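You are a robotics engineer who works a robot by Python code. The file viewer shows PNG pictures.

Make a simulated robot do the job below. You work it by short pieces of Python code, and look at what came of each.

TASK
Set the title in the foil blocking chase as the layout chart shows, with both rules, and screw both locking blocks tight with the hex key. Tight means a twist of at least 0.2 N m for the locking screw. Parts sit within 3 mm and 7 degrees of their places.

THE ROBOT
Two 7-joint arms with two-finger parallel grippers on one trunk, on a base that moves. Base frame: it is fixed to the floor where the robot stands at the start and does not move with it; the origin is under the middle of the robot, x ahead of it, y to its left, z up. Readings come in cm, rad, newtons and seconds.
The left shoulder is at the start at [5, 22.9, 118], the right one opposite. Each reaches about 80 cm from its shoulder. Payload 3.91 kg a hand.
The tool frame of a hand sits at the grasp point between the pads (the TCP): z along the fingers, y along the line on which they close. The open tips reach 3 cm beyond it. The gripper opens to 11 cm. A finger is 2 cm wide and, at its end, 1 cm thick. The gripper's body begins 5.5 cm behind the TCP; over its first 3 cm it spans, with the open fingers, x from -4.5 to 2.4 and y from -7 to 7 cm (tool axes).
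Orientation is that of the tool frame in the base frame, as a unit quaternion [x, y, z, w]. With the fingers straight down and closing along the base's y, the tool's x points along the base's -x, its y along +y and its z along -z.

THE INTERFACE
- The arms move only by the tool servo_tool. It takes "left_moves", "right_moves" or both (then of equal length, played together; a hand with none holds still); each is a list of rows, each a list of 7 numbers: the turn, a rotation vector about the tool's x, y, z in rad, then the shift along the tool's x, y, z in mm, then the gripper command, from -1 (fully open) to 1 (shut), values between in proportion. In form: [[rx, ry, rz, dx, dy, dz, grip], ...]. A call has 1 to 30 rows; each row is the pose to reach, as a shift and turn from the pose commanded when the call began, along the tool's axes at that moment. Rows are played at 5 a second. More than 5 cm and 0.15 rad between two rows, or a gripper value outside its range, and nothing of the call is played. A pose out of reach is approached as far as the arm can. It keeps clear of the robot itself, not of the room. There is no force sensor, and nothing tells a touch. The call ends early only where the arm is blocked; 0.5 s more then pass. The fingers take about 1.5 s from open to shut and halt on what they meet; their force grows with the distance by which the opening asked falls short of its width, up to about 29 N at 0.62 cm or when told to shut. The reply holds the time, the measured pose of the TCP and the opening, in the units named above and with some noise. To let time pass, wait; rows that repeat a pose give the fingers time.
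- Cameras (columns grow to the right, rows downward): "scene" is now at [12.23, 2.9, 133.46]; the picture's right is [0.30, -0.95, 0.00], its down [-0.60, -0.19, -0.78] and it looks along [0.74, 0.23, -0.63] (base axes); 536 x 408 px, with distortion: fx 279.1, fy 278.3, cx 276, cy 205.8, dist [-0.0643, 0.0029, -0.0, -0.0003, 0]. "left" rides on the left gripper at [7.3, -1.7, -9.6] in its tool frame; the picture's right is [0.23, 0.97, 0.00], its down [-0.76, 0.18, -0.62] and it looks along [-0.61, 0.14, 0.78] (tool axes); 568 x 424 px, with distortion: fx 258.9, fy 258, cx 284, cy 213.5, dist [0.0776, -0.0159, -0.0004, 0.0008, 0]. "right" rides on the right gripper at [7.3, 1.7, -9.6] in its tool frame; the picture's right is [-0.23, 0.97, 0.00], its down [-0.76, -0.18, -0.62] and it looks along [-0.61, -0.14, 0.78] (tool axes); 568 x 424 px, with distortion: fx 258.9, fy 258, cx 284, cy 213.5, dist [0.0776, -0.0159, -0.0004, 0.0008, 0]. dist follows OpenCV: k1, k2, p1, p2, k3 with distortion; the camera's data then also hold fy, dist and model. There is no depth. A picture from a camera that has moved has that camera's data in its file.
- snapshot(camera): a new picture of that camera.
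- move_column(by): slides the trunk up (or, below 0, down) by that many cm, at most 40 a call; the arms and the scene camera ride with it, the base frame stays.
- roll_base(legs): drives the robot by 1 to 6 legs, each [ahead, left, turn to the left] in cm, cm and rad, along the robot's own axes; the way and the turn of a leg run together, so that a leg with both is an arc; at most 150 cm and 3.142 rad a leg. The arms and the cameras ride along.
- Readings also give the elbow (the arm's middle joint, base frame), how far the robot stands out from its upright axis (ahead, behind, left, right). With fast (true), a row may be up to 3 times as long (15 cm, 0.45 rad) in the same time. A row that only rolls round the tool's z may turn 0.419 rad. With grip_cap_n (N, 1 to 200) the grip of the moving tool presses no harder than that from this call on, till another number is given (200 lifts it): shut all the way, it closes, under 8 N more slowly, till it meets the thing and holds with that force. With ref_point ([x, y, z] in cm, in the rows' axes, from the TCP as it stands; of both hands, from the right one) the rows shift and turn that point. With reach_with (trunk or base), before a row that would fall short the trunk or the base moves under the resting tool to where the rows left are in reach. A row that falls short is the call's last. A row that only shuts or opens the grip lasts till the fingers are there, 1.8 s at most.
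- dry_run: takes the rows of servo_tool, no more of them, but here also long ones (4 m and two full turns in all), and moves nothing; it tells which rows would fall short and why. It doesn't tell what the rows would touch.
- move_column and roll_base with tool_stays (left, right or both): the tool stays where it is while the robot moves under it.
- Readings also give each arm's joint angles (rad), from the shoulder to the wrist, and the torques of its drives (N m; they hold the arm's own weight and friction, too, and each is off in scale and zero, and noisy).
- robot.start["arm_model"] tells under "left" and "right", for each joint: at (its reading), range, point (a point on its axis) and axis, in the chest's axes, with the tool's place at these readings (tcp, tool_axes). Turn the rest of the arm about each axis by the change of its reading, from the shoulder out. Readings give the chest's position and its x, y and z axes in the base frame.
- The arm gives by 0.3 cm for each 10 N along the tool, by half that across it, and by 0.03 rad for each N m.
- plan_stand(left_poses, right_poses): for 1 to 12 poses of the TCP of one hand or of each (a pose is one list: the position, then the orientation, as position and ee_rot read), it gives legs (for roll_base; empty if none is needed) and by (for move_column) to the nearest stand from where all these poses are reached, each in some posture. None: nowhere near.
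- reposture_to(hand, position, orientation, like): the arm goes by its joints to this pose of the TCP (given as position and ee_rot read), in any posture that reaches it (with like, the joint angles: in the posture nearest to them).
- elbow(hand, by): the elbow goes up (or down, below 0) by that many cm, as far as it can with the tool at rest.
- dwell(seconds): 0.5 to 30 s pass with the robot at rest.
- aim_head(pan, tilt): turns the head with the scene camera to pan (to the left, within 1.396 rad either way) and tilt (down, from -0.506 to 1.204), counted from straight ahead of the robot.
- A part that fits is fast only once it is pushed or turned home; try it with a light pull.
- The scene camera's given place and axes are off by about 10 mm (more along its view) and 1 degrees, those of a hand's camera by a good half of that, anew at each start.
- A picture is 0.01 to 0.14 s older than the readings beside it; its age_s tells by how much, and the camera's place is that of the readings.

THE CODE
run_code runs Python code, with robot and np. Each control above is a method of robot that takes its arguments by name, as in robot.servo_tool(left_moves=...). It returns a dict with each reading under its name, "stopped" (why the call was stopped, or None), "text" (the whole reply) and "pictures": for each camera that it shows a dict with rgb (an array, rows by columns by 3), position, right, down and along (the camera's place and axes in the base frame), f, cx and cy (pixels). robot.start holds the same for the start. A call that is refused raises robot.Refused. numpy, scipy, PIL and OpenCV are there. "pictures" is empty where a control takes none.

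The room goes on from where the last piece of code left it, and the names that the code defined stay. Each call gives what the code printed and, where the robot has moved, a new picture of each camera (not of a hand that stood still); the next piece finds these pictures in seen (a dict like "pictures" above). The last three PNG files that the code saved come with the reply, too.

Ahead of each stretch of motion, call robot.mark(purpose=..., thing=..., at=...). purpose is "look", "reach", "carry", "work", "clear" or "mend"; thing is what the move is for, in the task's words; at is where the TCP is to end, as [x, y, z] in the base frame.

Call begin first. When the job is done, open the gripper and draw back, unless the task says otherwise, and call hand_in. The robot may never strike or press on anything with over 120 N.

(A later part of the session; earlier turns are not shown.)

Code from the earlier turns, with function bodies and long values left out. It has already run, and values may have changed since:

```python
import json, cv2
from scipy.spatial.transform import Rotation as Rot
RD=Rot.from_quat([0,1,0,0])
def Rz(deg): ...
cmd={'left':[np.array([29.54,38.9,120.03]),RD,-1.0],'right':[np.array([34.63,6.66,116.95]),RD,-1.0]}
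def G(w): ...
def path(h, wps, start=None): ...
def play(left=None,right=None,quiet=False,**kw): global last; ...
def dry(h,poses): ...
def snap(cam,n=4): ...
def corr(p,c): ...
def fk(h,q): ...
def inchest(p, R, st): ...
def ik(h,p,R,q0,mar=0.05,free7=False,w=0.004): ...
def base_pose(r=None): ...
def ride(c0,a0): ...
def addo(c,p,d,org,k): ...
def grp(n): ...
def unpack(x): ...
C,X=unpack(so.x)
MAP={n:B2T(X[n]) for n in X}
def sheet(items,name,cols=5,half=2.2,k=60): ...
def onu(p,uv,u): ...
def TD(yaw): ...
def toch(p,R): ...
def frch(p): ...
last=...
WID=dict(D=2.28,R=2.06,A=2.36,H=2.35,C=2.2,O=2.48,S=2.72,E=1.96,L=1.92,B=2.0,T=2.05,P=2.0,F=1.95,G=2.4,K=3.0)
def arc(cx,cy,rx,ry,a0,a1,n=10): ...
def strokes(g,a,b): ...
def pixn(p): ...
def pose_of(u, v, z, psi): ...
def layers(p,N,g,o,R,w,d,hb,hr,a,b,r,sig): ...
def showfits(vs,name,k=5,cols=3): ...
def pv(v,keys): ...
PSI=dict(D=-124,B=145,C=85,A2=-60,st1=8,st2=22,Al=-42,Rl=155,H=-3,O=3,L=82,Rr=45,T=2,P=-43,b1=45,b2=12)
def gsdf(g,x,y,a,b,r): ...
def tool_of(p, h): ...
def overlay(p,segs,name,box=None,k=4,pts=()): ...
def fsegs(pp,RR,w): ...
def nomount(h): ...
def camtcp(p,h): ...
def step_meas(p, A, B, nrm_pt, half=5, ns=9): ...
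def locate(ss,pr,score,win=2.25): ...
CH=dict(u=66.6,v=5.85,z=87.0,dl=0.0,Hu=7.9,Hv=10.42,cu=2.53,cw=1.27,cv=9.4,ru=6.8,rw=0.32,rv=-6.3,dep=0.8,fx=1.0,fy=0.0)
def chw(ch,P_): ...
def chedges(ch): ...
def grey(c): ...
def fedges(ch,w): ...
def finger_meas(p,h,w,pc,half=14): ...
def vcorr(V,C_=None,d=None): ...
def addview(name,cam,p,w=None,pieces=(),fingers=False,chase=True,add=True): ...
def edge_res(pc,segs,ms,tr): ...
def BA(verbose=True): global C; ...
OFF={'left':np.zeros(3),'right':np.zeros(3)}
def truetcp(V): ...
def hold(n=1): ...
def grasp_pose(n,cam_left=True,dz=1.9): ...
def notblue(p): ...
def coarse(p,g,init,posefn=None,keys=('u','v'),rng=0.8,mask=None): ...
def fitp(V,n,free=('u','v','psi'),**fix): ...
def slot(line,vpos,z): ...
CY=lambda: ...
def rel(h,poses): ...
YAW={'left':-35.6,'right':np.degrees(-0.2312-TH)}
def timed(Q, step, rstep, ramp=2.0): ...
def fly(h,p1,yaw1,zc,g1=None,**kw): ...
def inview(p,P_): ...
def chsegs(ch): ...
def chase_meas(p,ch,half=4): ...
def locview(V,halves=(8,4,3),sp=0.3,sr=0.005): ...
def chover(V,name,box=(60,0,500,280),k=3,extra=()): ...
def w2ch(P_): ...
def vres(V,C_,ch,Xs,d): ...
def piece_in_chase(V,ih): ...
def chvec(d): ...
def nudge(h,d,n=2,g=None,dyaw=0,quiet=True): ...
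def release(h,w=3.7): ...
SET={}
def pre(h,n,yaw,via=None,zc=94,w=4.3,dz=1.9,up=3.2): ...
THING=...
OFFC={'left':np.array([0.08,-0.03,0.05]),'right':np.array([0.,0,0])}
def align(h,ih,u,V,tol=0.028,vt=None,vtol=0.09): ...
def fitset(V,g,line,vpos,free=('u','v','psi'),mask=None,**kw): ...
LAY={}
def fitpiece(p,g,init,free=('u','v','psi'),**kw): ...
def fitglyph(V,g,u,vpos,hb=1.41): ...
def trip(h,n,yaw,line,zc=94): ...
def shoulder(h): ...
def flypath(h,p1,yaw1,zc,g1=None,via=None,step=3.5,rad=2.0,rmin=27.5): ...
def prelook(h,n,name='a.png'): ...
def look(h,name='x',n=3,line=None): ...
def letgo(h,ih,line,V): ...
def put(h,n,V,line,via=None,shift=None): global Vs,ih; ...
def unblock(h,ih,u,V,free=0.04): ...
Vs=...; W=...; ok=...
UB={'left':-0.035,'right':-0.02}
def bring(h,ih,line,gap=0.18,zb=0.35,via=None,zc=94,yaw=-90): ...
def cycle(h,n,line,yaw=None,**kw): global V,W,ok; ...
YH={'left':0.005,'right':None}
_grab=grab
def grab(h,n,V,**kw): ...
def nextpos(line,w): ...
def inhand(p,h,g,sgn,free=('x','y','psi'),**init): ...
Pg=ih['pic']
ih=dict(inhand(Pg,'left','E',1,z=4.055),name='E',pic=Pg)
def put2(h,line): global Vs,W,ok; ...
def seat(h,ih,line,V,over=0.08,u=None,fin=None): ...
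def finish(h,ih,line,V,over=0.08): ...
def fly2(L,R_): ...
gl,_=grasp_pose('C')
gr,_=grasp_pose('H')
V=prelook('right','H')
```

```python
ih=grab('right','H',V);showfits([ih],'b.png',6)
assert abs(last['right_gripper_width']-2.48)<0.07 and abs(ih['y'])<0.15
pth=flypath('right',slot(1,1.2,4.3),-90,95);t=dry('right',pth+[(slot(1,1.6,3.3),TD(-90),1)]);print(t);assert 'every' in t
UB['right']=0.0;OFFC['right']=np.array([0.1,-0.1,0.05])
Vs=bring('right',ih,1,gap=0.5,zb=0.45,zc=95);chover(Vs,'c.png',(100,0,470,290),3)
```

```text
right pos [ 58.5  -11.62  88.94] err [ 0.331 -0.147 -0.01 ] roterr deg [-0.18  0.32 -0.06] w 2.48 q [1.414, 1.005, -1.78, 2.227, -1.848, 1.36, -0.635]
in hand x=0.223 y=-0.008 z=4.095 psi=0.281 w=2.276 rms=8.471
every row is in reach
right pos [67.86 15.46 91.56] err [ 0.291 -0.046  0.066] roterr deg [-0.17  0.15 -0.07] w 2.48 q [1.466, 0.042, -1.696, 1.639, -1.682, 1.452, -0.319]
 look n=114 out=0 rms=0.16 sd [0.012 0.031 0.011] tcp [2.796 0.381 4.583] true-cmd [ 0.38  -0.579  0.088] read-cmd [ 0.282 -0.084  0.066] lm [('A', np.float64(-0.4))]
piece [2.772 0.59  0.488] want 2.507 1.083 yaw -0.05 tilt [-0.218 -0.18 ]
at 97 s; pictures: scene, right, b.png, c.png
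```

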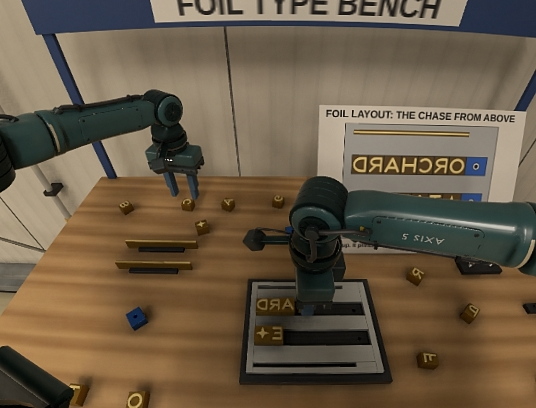

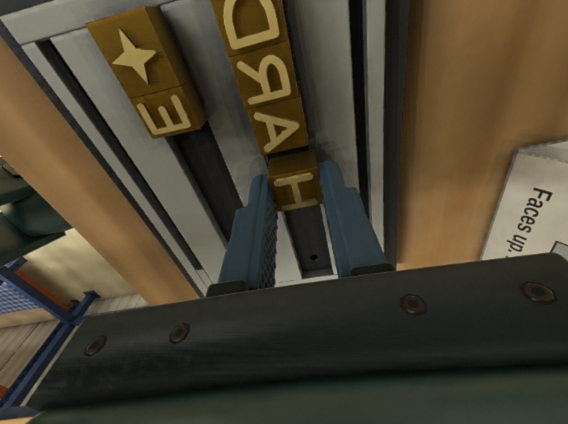

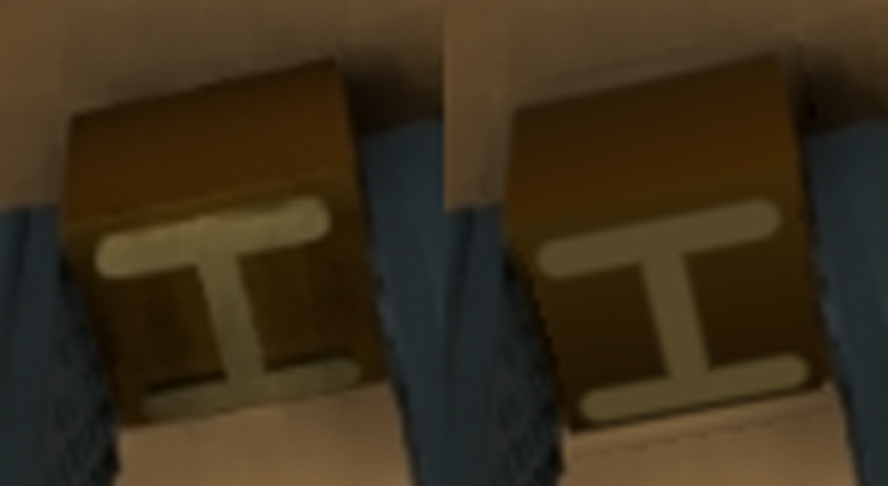

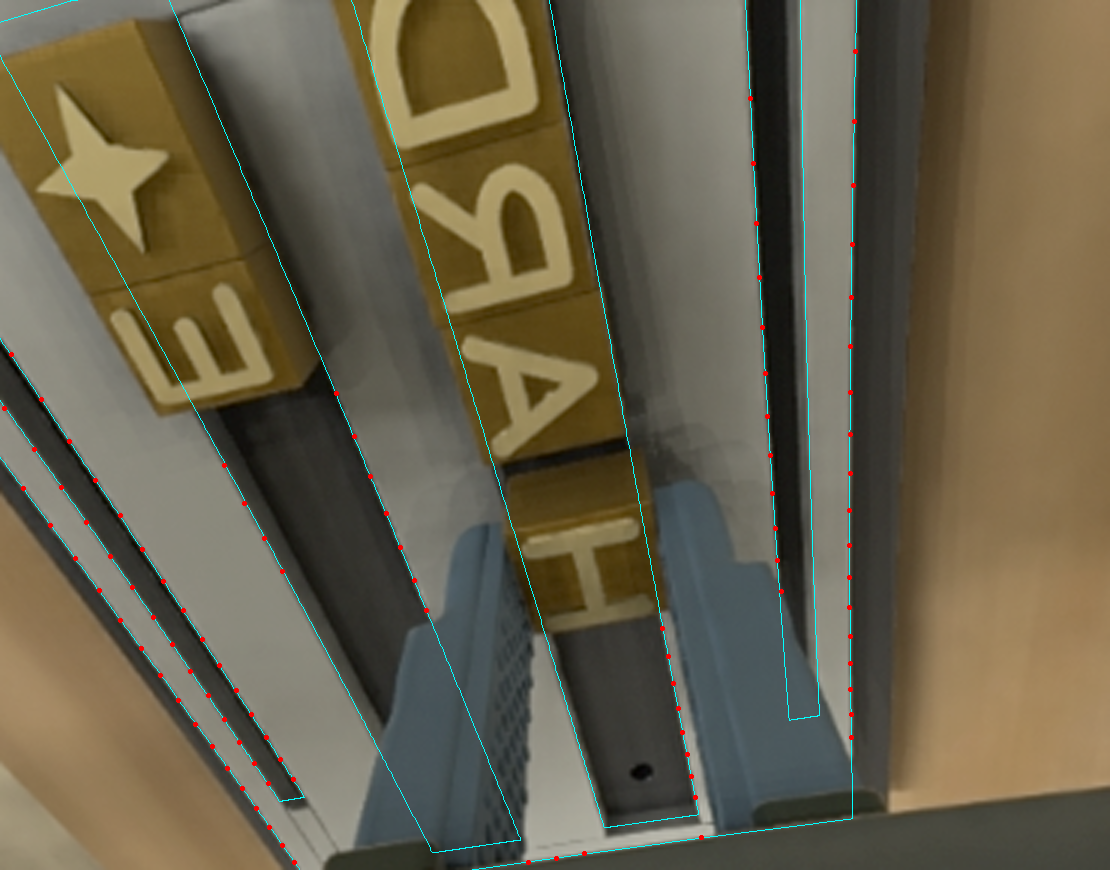

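```python
BODY={}
for h,poly in(('left',[(0,272),(45,244),(160,255),(163,243),(365,280),(390,283),(392,294),(485,307),(568,400),(568,424),(0,424)]),('right',[(0,424),(80,318),(180,303),(180,287),(428,256),(430,268),(555,253),(568,262),(568,424)])):
    m=np.zeros((424,568),np.uint8);cv2.fillPoly(m,[np.array(poly,np.int32)],1);BODY[h]=cv2.dilate(m,np.ones((11,11),np.uint8))>0
_chase_meas=chase_meas
def chase_meas(p,ch,half=4):
    ms=_chase_meas(p,ch,half);h=p.get('hand')
    if h is None: return ms
    I=p['rgb'].astype(int);bl=cv2.dilate(((I[...,2]>I[...,0]+9)).astype(np.uint8),np.ones((5,5),np.uint8))>0
    return [m for m in ms if not (BODY[h]|bl)[int(round(m[2][1])),int(round(m[2][0]))]]
_snap=snap
def snap(cam,n=4):
    p=_snap(cam,n)
    if cam!='scene': p['hand']=cam
    return p
OFFC['right']=np.array([0.3,-0.15,0.07])
Vs=look('right');print(piece_in_chase(Vs,ih));chover(Vs,'c.png',(100,0,470,290),3)
```

```text
look n=105 out=0 rms=0.16 sd [0.011 0.021 0.011] tcp [2.797 0.803 4.582] true-cmd [ 0.381 -0.156  0.087] read-cmd [ 0.282 -0.084  0.066] lm [('R', np.float64(0.0)), ('A', np.float64(0.02)), ('S', np.float64(-0.02))]
(array([2.772, 1.012, 0.487]), np.float64(-0.055182892850496046), array([-0.227, -0.19 ]))
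at 97 s; pictures: c.png
```

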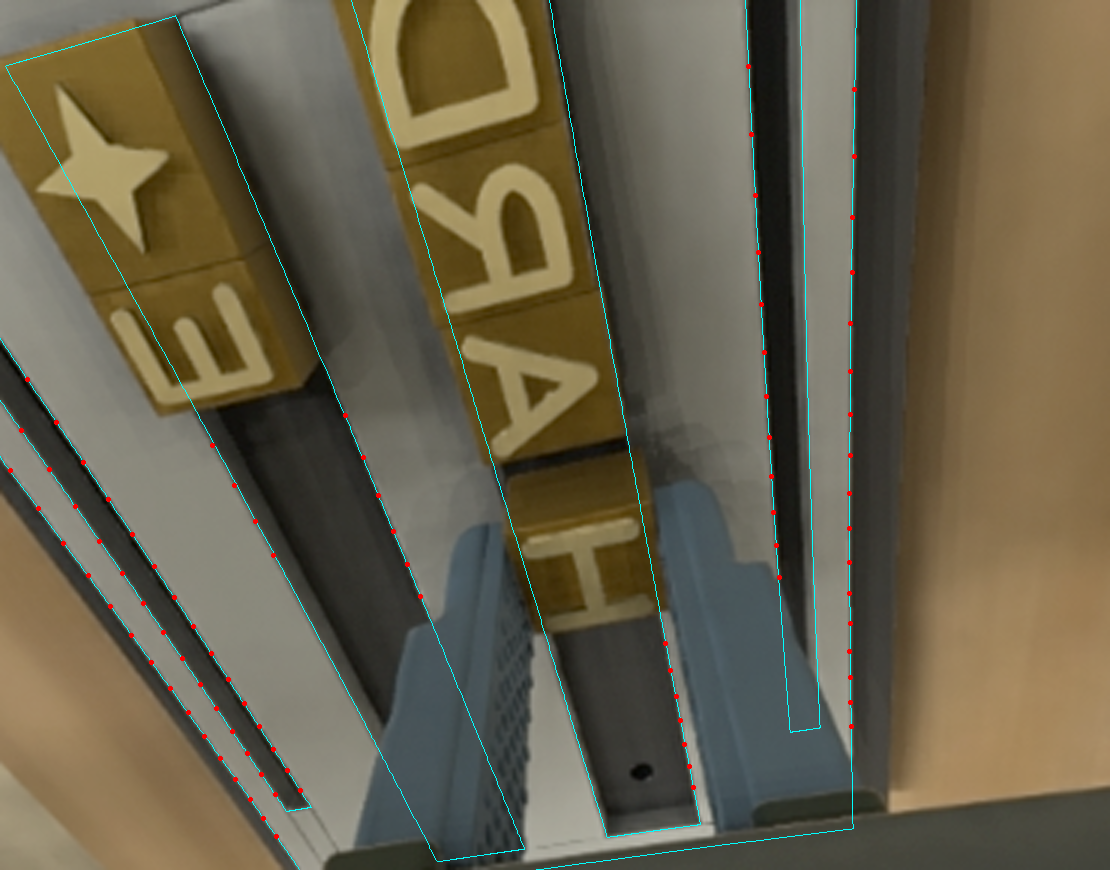

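```python
OFFC['right']=np.array([0.33,-0.15,0.07]);YH['right']=-0.005
Vs,ok=seat('right',ih,1,Vs);chover(Vs,'c.png',(130,20,470,270),4)
if ok: W=letgo('right',ih,1,Vs)
```

```text
look n=99 out=0 rms=0.19 sd [0.011 0.021 0.011] tcp [2.543 0.794 3.876] true-cmd [ 0.393 -0.166  0.068] read-cmd [ 0.278 -0.139  0.113] lm [('R', np.float64(0.0)), ('A', np.float64(0.02)), ('S', np.float64(-0.02))]
entered? [ 2.521  1.002 -0.219] [-0.198 -0.211]
 look n=96 out=0 rms=0.19 sd [0.011 0.008 0.011] tcp [2.559 1.502 3.374] true-cmd [ 0.374 -0.118  0.093] read-cmd [ 0.346 -0.097  0.14 ] lm [('R', np.float64(0.03)), ('A', np.float64(0.04)), ('S', np.float64(0.01))]
seated [ 2.537  1.713 -0.721] want v 1.583 yaw -0.12 [-0.192 -0.169]
 look n=95 out=0 rms=0.19 sd [0.01  0.009 0.011] tcp [2.562 1.515 3.365] true-cmd [ 0.377 -0.105  0.083] read-cmd [ 0.337 -0.086  0.14 ] lm [('R', np.float64(0.03)), ('A', np.float64(0.04)), ('S', np.float64(0.01))]
set H glyph [2.534 1.668 0.307 5.867] box u=2.542 v=1.679 psi=0.401 rms=11.405 held 1.7127014589202405 chart 1.5625000000000002
at 100 s; pictures: scene, right, c.png
```

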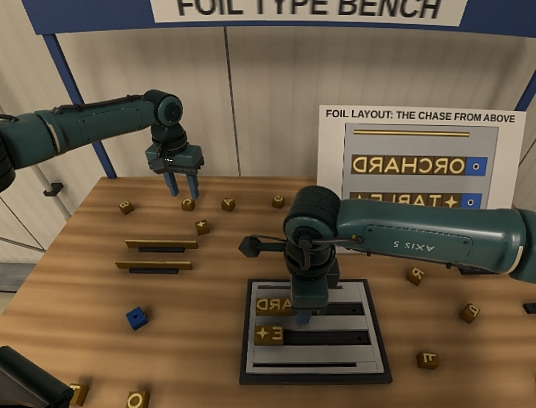

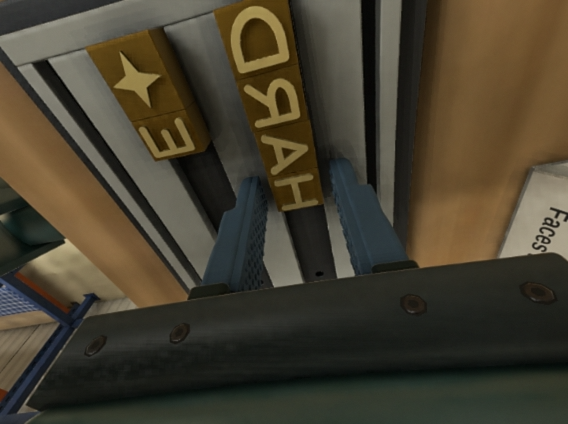

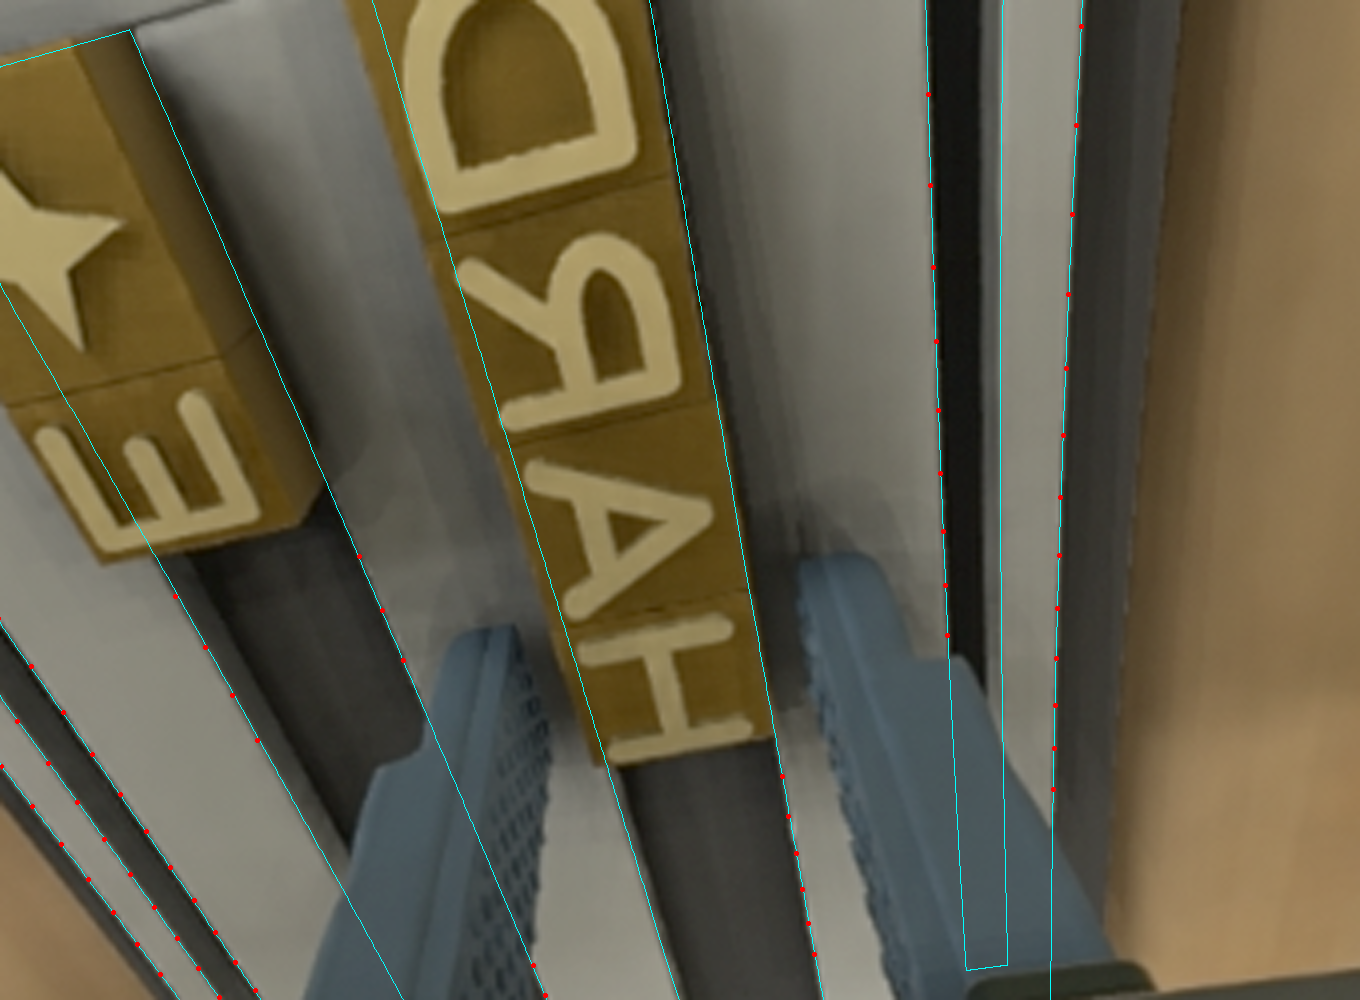

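```python
SET[1][-1]=('H',1.64,2.25);OFFC['right']=np.array([0.37,-0.13,0.08]);OFF['right']=np.array([0.3,-0.1,0.05])
cycle('right','L',-1)
```

```text
(13, 'every row is in reach')
right pos [ 58.66 -23.69  92.44] err [-0.006 -0.18   0.262] roterr deg [ 0.11 -0.23  0.18] w 4.24 q [1.553, 1.309, -1.784, 2.103, -1.693, 1.372, -2.524]
Lpre 0 0 {}
L u=55.082 v=-30.770 psi=79.991 w=1.783 d=2.500 rms=5.303
L u=55.084 v=-30.770 psi=79.930 rms=5.347 map [ 55.156 -30.853  87.128]
right pos [ 59.07 -23.29  89.17] err [0.303 0.107 0.22 ] roterr deg [ 0.11 -0.12 -0.21] w 2.45 q [1.482, 1.276, -1.812, 2.07, -1.756, 1.295, -2.499]
in hand x=0.428 y=0.004 z=4.210 psi=0.896 w=1.826 rms=6.748
right pos [62.51 17.08 91.35] err [ 0.467  0.094 -0.079] roterr deg [ 0.01 -0.16  0.17] w 2.45 q [1.463, 0.019, -1.723, 1.806, -1.714, 1.447, -0.131]
 look n=81 out=0 rms=0.12 sd [0.017 0.007 0.01 ] tcp [-2.426  3.189  4.379] true-cmd [ 0.447  0.046 -0.051] read-cmd [ 0.475  0.033 -0.079] lm [('R', np.float64(0.03)), ('A', np.float64(0.03)), ('H', np.float64(-0.0)), ('S', np.float64(-0.0)), ('E', np.float64(0.03))]
piece [-2.422  3.613  0.169] want -2.507 3.441 yaw 0.18 tilt [ 0.138 -0.046]
 look n=82 out=0 rms=0.11 sd [0.017 0.006 0.01 ] tcp [-2.547  3.105  4.278] true-cmd [ 0.411 -0.038  0.217] read-cmd [0.298 0.027 0.18 ] lm [('R', np.float64(0.03)), ('A', np.float64(0.03)), ('H', np.float64(0.0)), ('S', np.float64(0.0)), ('E', np.float64(0.04))]
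entered? [-2.541  3.531  0.068] [ 0.169 -0.024]
on rim; slide 0.185 push 0.217
 look n=82 out=0 rms=0.11 sd [0.017 0.006 0.01 ] tcp [-2.543  3.108  4.28 ] true-cmd [ 0.23  -0.035  0.132] read-cmd [0.124 0.036 0.103] lm [('R', np.float64(0.03)), ('A', np.float64(0.03)), ('H', np.float64(0.0)), ('S', np.float64(-0.0)), ('E', np.float64(0.03))]
  now [-2.541  3.531  0.07 ]
on rim; slide 0.044 push 0.132
 look n=81 out=0 rms=0.11 sd [0.016 0.006 0.01 ] tcp [-2.46   3.096  4.249] true-cmd [ 0.269 -0.047  0.099] read-cmd [ 0.236 -0.085  0.161] lm [('R', np.float64(0.03)), ('A', np.float64(0.03)), ('H', np.float64(0.0)), ('S', np.float64(-0.0)), ('E', np.float64(0.03))]
  now [-2.459  3.519  0.039]
on rim; slide -0.339 push 0.099
 look n=81 out=0 rms=0.11 sd [0.017 0.006 0.01 ] tcp [-2.573  3.107  4.249] true-cmd [ 0.495 -0.036  0.129] read-cmd [0.436 0.013 0.252] lm [('R', np.float64(0.03)), ('A', np.float64(0.03)), ('H', np.float64(-0.0)), ('S', np.float64(-0.0)), ('E', np.float64(0.03))]
  now [-2.536  3.535  0.039]
NOT SEATED
at 111 s; pictures: scene, right, a.png, b.png, c.png
```

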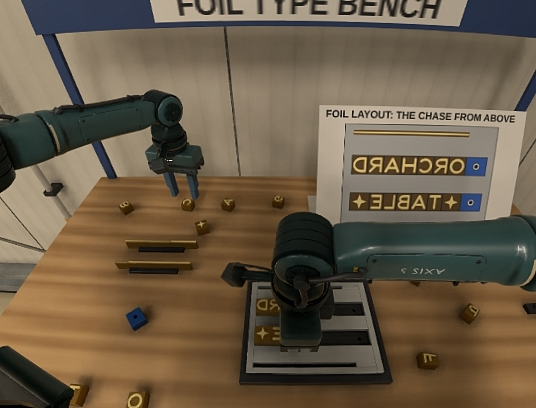

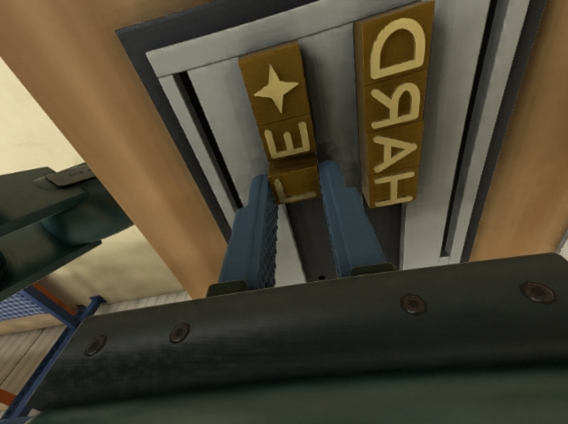

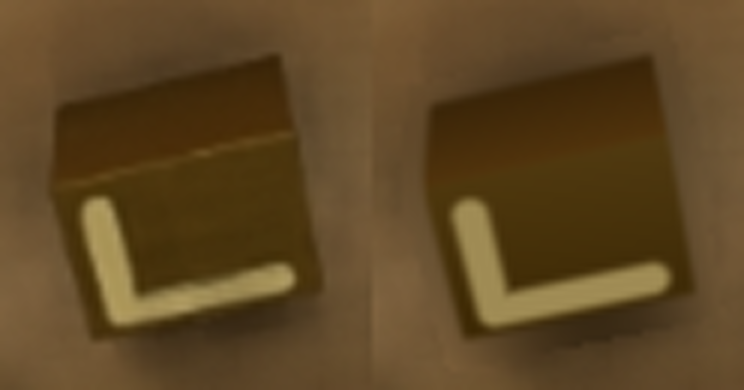

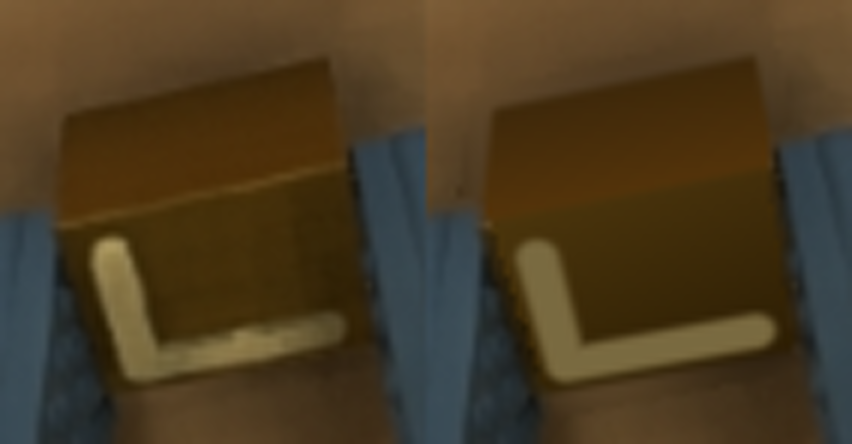

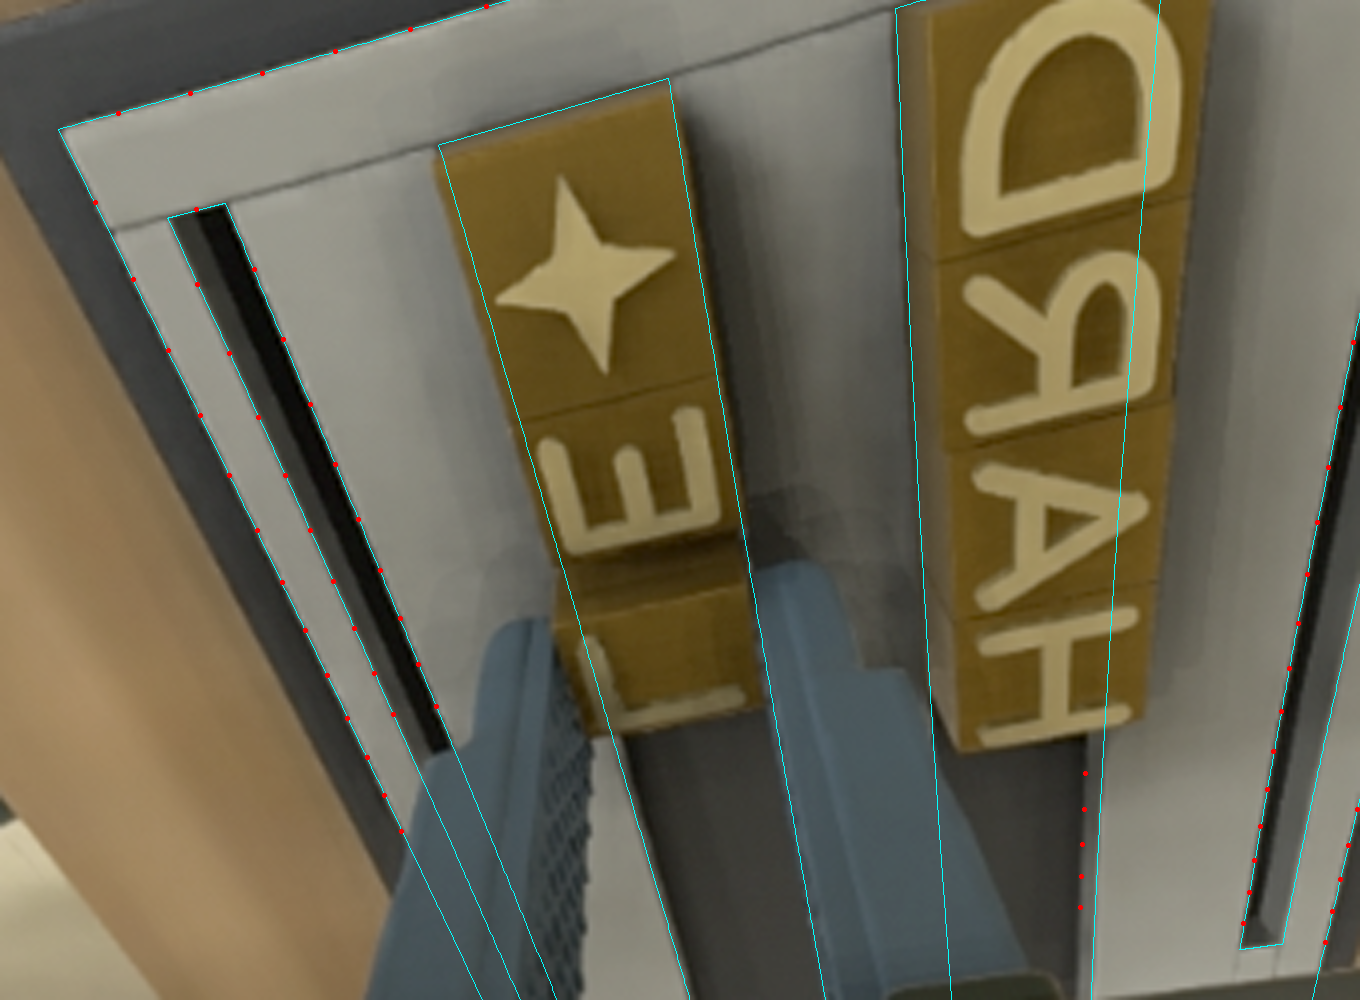

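```python
def seat(h,ih,line,V,over=0.08,u=None,fin=None):
    u=CH['cu']*line if u is None else u
    Pc,ya,ti=piece_in_chase(V,ih);e=u+UB[h]-Pc[0];e=e if abs(e)>0.03 else 0;p=cmd[h][0]
    play(**{h:path(h,[(p+chvec([e,0,min(0,0.2-Pc[2])]),None,None,dict(n=1)),(p+chvec([e,0,-0.17-Pc[2]]),None,None,dict(n=2))])},quiet=True)
    V=look(h);Pc,ya,ti=piece_in_chase(V,ih);print('entered?',Pc,ti);z0=Pc[2];u0=Pc[0];sg=np.sign(u-Pc[0])
    if Pc[2]>-0.05:
        for i in range(4):
            dev=w2ch(truetcp(V)[0])-w2ch(cmd[h][0])-OFFC[h]
            du=sg*(abs(u-u0)+0.17)+dev[0] if i==0 else sg*0.07
            print('on rim; slide %.3f push %.3f'%(du,dev[2]));nudge(h,[du,0,dev[2]-0.12 if i==0 else 0],2);V=look(h);Pc,ya,ti=piece_in_chase(V,ih);print('  now',Pc)
            if Pc[2]<z0-0.022: break
            if (Pc[0]-u)*sg>0.07: return V,False
        else: return V,False
    return (fin or finish)(h,ih,line,V,over)
ih['z']+=0.05
Vs,ok=finish('right',ih,-1,Vs);chover(Vs,'c.png',(130,20,470,270),4)
if ok: W=letgo('right',ih,-1,Vs)
```

```text
look n=68 out=0 rms=0.10 sd [0.015 0.01  0.01 ] tcp [-2.554  3.438  3.595] true-cmd [ 0.409 -0.111  0.184] read-cmd [ 0.372 -0.004  0.171] lm [('R', np.float64(0.02)), ('A', np.float64(0.01)), ('H', np.float64(-0.02)), ('S', np.float64(-0.01)), ('E', np.float64(0.01))]
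seated [-2.538  3.862 -0.665] want v 3.861 yaw -0.05 [ 0.266 -0.047]
 look n=72 out=0 rms=0.14 sd [0.012 0.01  0.011] tcp [-2.692  3.46   3.517] true-cmd [ 0.271 -0.089  0.107] read-cmd [0.168 0.053 0.181] lm [('R', np.float64(0.01)), ('A', np.float64(0.02)), ('H', np.float64(-0.01)), ('S', np.float64(-0.02)), ('E', np.float64(0.01))]
set L glyph [-2.537  3.808 -0.16   5.101] box u=-2.536 v=3.789 psi=-0.928 rms=16.644 held 3.861935238777203 chart 3.7535
at 113 s; pictures: scene, right, c.png
```

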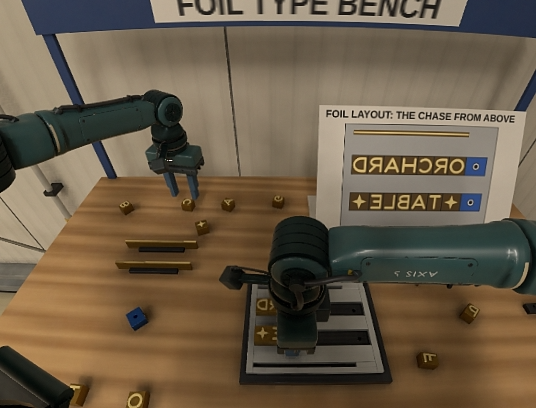

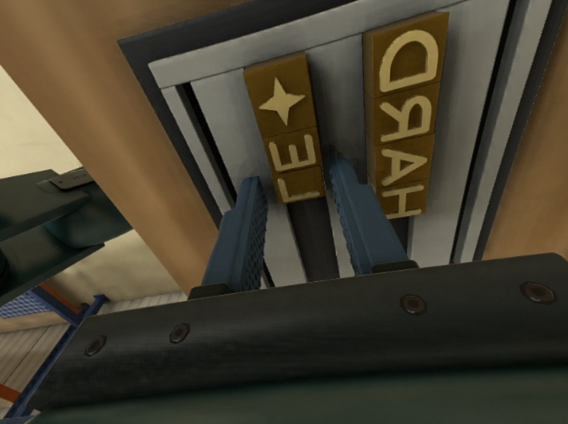

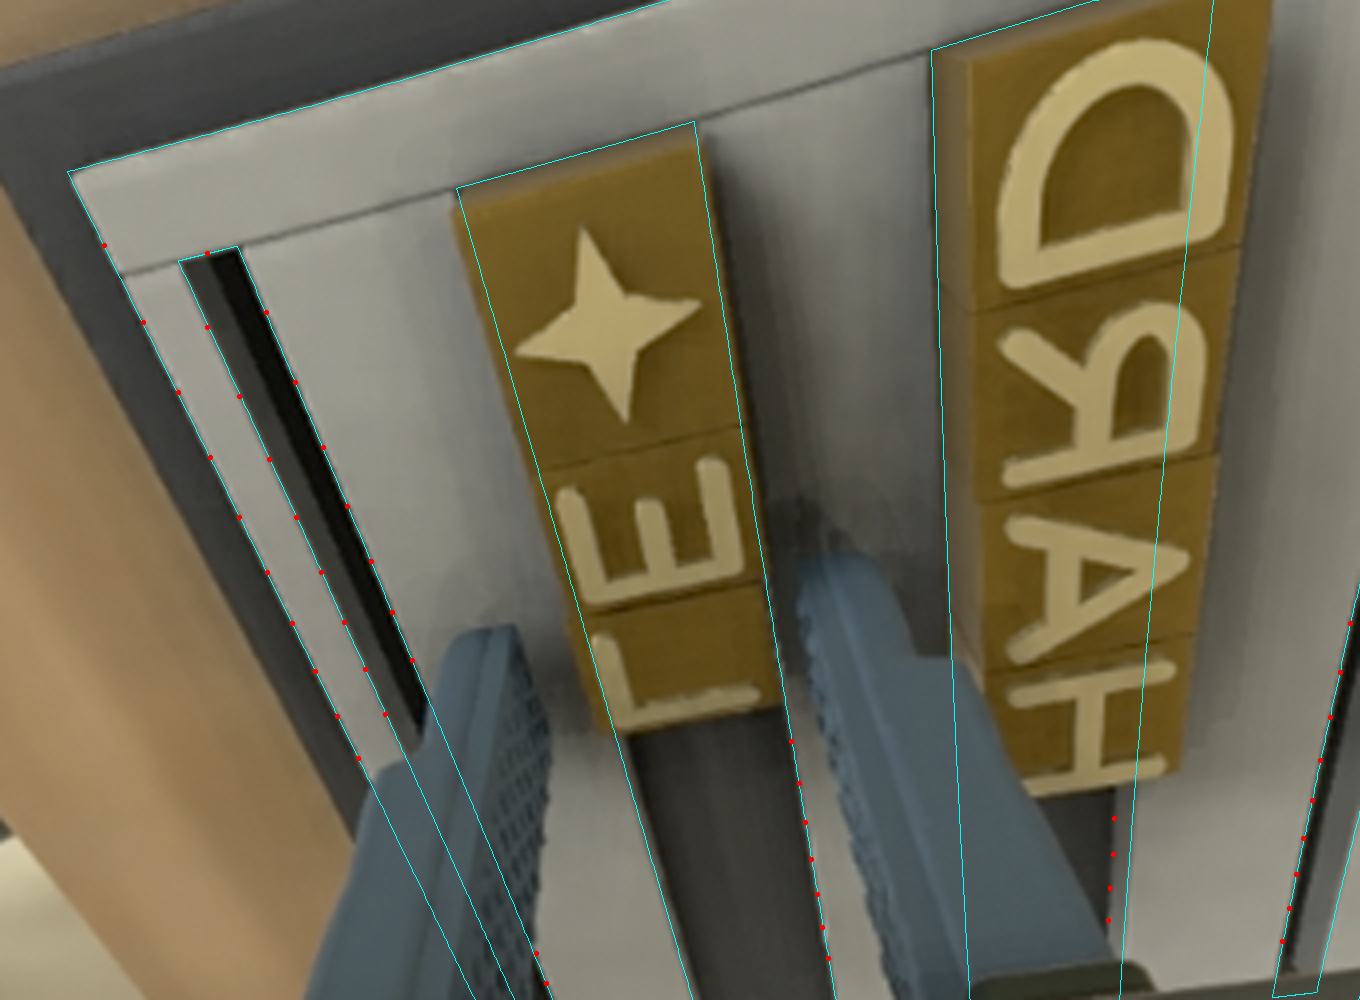

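```python
print(trip('right','Rr',PSI['Rr']-90,1))
VR=pre('right','Rr',PSI['Rr']-90,zc=94.5)
def resume(h,n,line):
    global V,W,ok
    gp,_=grasp_pose(n);robot.mark(purpose='reach',thing=THING[n],at=gp.tolist())
    V=prelook(h,n);v=V['fit']
    assert v['rms']<9 and abs(v['psi']-PSI[n])<8 and np.hypot(v['u']-MAP[n][0],v['v']-MAP[n][1])<0.7
    ok=put(h,n,V,line)
    if ok: W=letgo(h,ih,line,Vs)
    else: print('NOT SEATED')
resume('left','C',1)
```

```text
(10, 'every row is in reach')
right pos [77.85 -6.05 92.42] err [ 0.36  -0.022  0.242] roterr deg [0.18 0.18 0.23] w 4.27 q [1.497, 0.466, -1.677, 1.459, -1.614, 1.428, -1.737]
Rrpre 0 0 {}
Rr u=76.161 v=-15.980 psi=46.335 w=2.050 d=2.506 rms=6.458
Rr u=76.163 v=-15.981 psi=46.261 rms=6.573 map [ 76.244 -15.831  87.128]
Cpre 0 0 {}
C u=96.858 v=34.087 psi=79.266 w=2.123 d=2.513 rms=3.933
C u=96.857 v=34.087 psi=79.227 rms=3.937 map [96.809 34.019 87.128]
left pos [91.97 46.06 88.91] err [-0.097 -0.045 -0.04 ] roterr deg [0.   0.11 0.15] w 2.51 q [1.431, 0.958, -1.686, 1.171, 1.587, -1.33, 0.389]
in hand x=0.300 y=0.005 z=4.080 psi=-0.363 w=2.112 rms=6.190
left pos [67.86 13.29 91.13] err [-0.019  0.024 -0.249] roterr deg [-0.01  0.16 -0.16] w 2.51 q [1.484, 0.463, -1.733, 1.957, 1.422, -1.414, 0.302]
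 look n=68 out=0 rms=0.14 sd [0.011 0.022 0.008] tcp [ 2.563 -1.293  4.154] true-cmd [ 0.131  0.008 -0.226] read-cmd [-0.016  0.026 -0.249] lm [('A', np.float64(0.01)), ('H', np.float64(-0.01))]
piece [ 2.562 -0.996  0.074] want 2.487 -0.961 yaw -0.13 tilt [-0.097 -0.048]
 look n=67 out=0 rms=0.13 sd [0.011 0.021 0.008] tcp [ 2.463 -1.251  4.09 ] true-cmd [ 0.106  0.05  -0.046] read-cmd [ 0.008  0.022 -0.075] lm [('A', np.float64(0.02)), ('H', np.float64(0.0)), ('L', np.float64(-0.02))]
entered? [ 2.46  -0.949  0.01 ] [-0.126  0.02 ]
on rim; slide 0.273 push -0.046
 look n=67 out=0 rms=0.13 sd [0.012 0.02  0.009] tcp [ 2.478 -1.279  4.075] true-cmd [-0.153  0.023  0.105] read-cmd [-0.236  0.009  0.082] lm [('A', np.float64(0.02)), ('H', np.float64(-0.0)), ('L', np.float64(-0.02))]
  now [ 2.451 -0.972 -0.004]
on rim; slide 0.070 push 0.105
 look n=67 out=0 rms=0.10 sd [0.01  0.022 0.008] tcp [ 2.579 -1.288  3.796] true-cmd [-0.122  0.014 -0.174] read-cmd [-0.214 -0.054 -0.278] lm [('A', np.float64(0.01)), ('H', np.float64(-0.01))]
  now [ 2.554 -0.987 -0.284]
 look n=62 out=0 rms=0.12 sd [0.01  0.022 0.008] tcp [ 2.566 -0.903  3.464] true-cmd [-0.03  -0.128  0.015] read-cmd [-0.091 -0.058 -0.018] lm [('A', np.float64(0.01)), ('H', np.float64(-0.0))]
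seated [ 2.551 -0.619 -0.617] want v -0.541 yaw -0.22 [-0.297 -0.23 ]
NOT SEATED
at 125 s; pictures: scene, right, left, a.png, b.png, c.png
```

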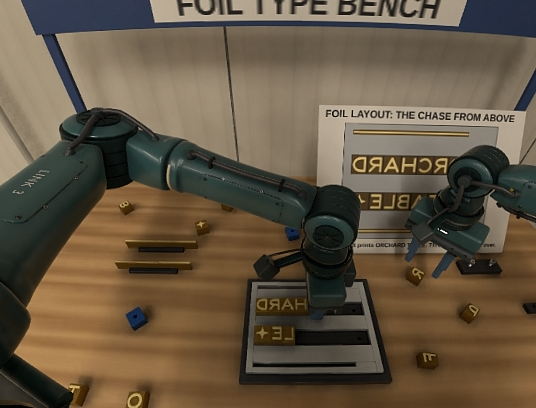

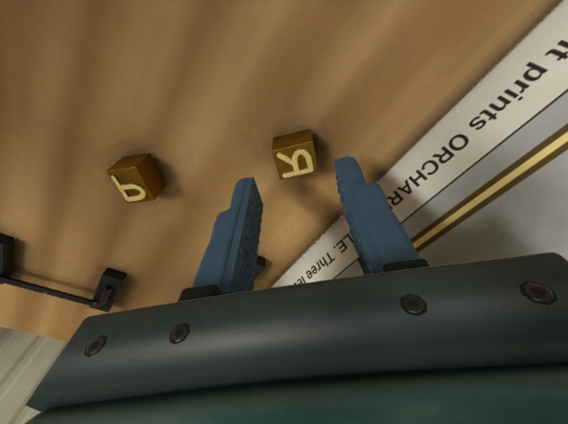

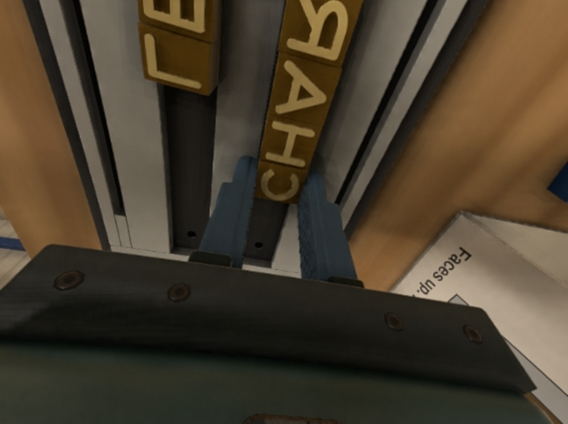

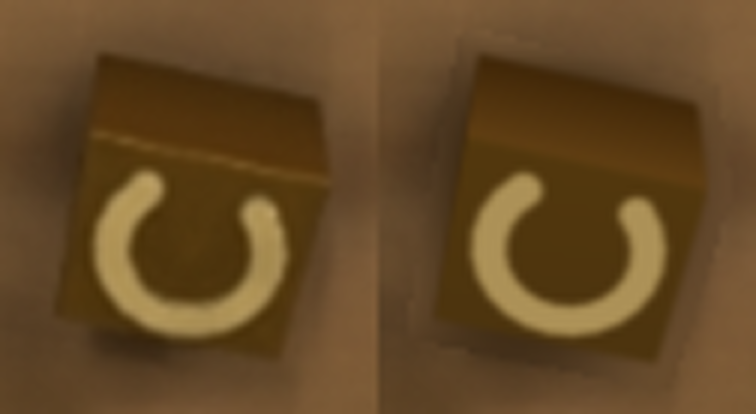

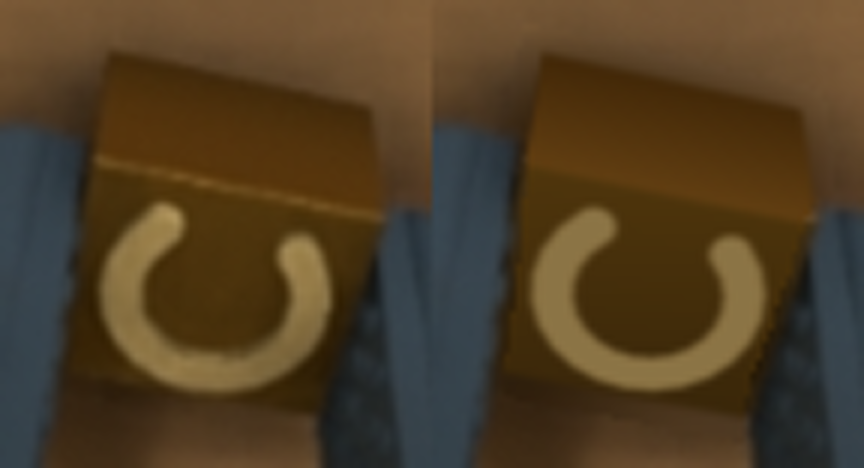

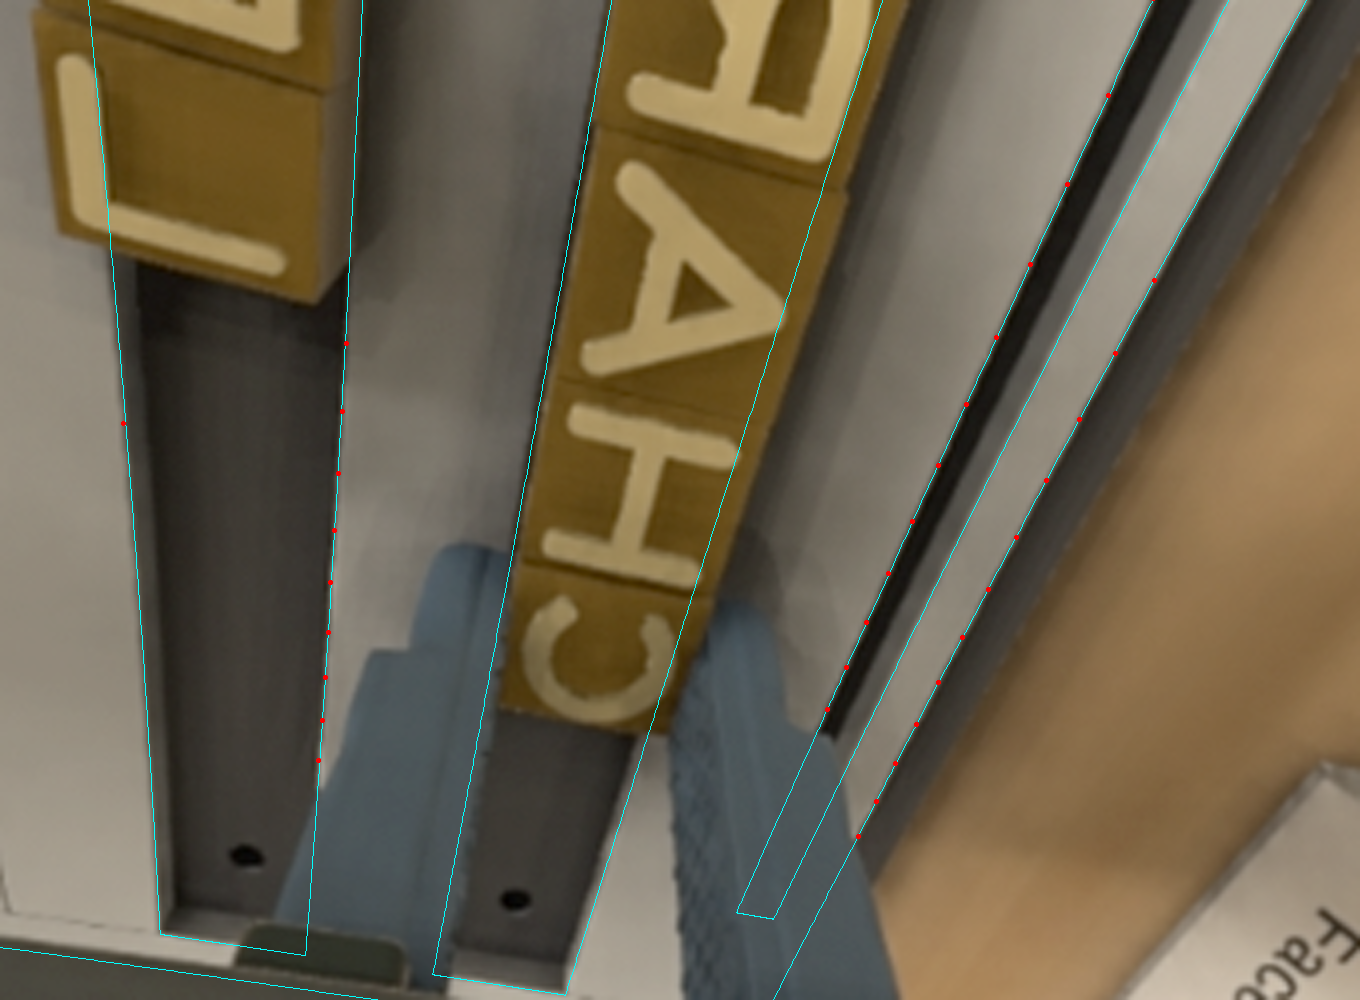

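```python
def nextpos(line,w):
    i=len(SET[line]);prev=SET[line][-1][1]-LAY[line][i-1]
    return LAY[line][i]+float(np.clip(prev,0,0.07))+0.01
def finish(h,ih,line,V,over=0.06):
    vt=nextpos(line,ih['w']);Pc,ya,ti=piece_in_chase(V,ih);p=cmd[h][0]
    dev=w2ch(truetcp(V)[0])-w2ch(cmd[h][0])-OFFC[h];du=np.clip(CH['cu']*line-Pc[0]+dev[0],-.2,.2)*.7;dz=np.clip(dev[2],-.2,.15)*.6
    a=p+chvec([du,(vt-Pc[1])*.5,-0.66-Pc[2]+dz]);b=p+chvec([du,vt-Pc[1]+over,-0.72-Pc[2]+dz]);c=b-[0,0,.1]
    play(**{h:path(h,[(a,None,None,dict(n=2,ease=False)),(b,None,None,dict(n=2)),(c,None,None,dict(n=1))])},quiet=True)
    V=look(h);Pc,ya,ti=piece_in_chase(V,ih);print('seated',Pc,'want v %.3f'%vt,'yaw %.2f'%ya,ti);V['Pc']=Pc
    if Pc[2]>-0.64 or Pc[1]<vt-0.07:
        nudge(h,[0,max(0,vt-Pc[1]),min(0,-0.78-Pc[2])],1);V=look(h);Pc,ya,ti=piece_in_chase(V,ih);print('again',Pc);V['Pc']=Pc
    return V,(Pc[2]<-0.62 and Pc[1]>vt-0.08)
nudge('left',[-0.03,-0.03,-0.15],1);Vs=look('left');Vs['Pc']=piece_in_chase(Vs,ih)[0];print(Vs['Pc'])
assert Vs['Pc'][2]<-0.66
W=letgo('left',ih,1,Vs)
OFFC['left']=np.array([0.07,0.05,-0.06])
cycle('left','B',-1)
```

```text
look n=67 out=0 rms=0.13 sd [0.01  0.022 0.008] tcp [ 2.567 -0.907  3.36 ] true-cmd [ 0.002 -0.102  0.061] read-cmd [-0.097 -0.073  0.142] lm [('A', np.float64(0.01)), ('H', np.float64(-0.01))]
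[ 2.55  -0.62  -0.721]
 look n=58 out=0 rms=0.07 sd [0.01  0.023 0.009] tcp [ 2.666 -0.781  3.206] true-cmd [ 0.1    0.025 -0.093] read-cmd [ 0.151 -0.025 -0.128] lm [('A', np.float64(0.01)), ('H', np.float64(-0.01))]
set C glyph [ 2.545 -0.658  0.57   5.247] box u=2.546 v=-0.656 psi=1.452 rms=13.770 held -0.619551148509637 chart -0.7255
(17, 'every row is in reach')
left pos [88.5  61.26 92.2 ] err [-0.073 -0.22  -0.028] roterr deg [ 0.16 -0.04  0.11] w 4.27 q [1.48, 1.232, -1.681, 1.117, 1.627, -1.379, 1.166]
Bpre 0 0 {}
B u=95.683 v=49.670 psi=141.720 w=1.928 d=2.467 rms=4.623
B u=95.685 v=49.671 psi=141.843 rms=5.047 map [95.621 49.522 87.128]
left pos [88.58 61.54 89.03] err [-0.116 -0.053  0.08 ] roterr deg [ 0.16 -0.04  0.29] w 2.49 q [1.403, 1.204, -1.682, 1.073, 1.644, -1.306, 1.129]
in hand x=0.293 y=0.006 z=4.140 psi=-0.383 w=2.018 rms=11.238
left pos [62.6  15.07 91.59] err [0.025 0.067 0.091] roterr deg [-0.09  0.08  0.09] w 2.49 q [1.47, 0.489, -1.751, 2.157, 1.368, -1.431, 0.482]
 look n=62 out=0 rms=0.15 sd [0.018 0.012 0.017] tcp [-2.532  1.17   4.471] true-cmd [ 0.07   0.062 -0.029] read-cmd [0.034 0.063 0.091] lm [('A', np.float64(0.03)), ('H', np.float64(0.01)), ('C', np.float64(-0.0)), ('E', np.float64(0.02)), ('L', np.float64(0.0))]
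piece [-2.531  1.456  0.33 ] want -2.527 1.452 yaw 0.00 tilt [-0.047 -0.111]
 look n=70 out=0 rms=0.12 sd [0.017 0.013 0.017] tcp [-2.549  1.165  3.974] true-cmd [ 0.053  0.057 -0.026] read-cmd [-0.064  0.005 -0.048] lm [('A', np.float64(0.03)), ('H', np.float64(0.01)), ('C', np.float64(0.01)), ('E', np.float64(0.02)), ('L', np.float64(0.01))]
entered? [-2.536  1.445 -0.167] [ 0.122 -0.18 ]
 look n=71 out=0 rms=0.12 sd [0.015 0.008 0.016] tcp [-2.539  1.657  3.388] true-cmd [0.055 0.042 0.021] read-cmd [-0.088  0.076  0.034] lm [('A', np.float64(0.02)), ('H', np.float64(0.0)), ('C', np.float64(0.0)), ('E', np.float64(0.01)), ('L', np.float64(0.03))]
seated [-2.532  1.935 -0.753] want v 1.872 yaw -0.05 [ 0.033 -0.201]
 look n=64 out=0 rms=0.16 sd [0.011 0.009 0.013] tcp [-2.557  1.689  3.263] true-cmd [ 0.038  0.074 -0.104] read-cmd [-0.056  0.011 -0.156] lm [('A', np.float64(0.02)), ('H', np.float64(-0.0)), ('C', np.float64(-0.0)), ('E', np.float64(0.01)), ('L', np.float64(0.03))]
set B glyph [-2.542  1.903  0.016  6.029] box u=-2.542 v=1.940 psi=-0.705 rms=13.790 held 1.9353166909622779 chart 1.8075
at 142 s; pictures: scene, left, a.png, b.png, c.png
```

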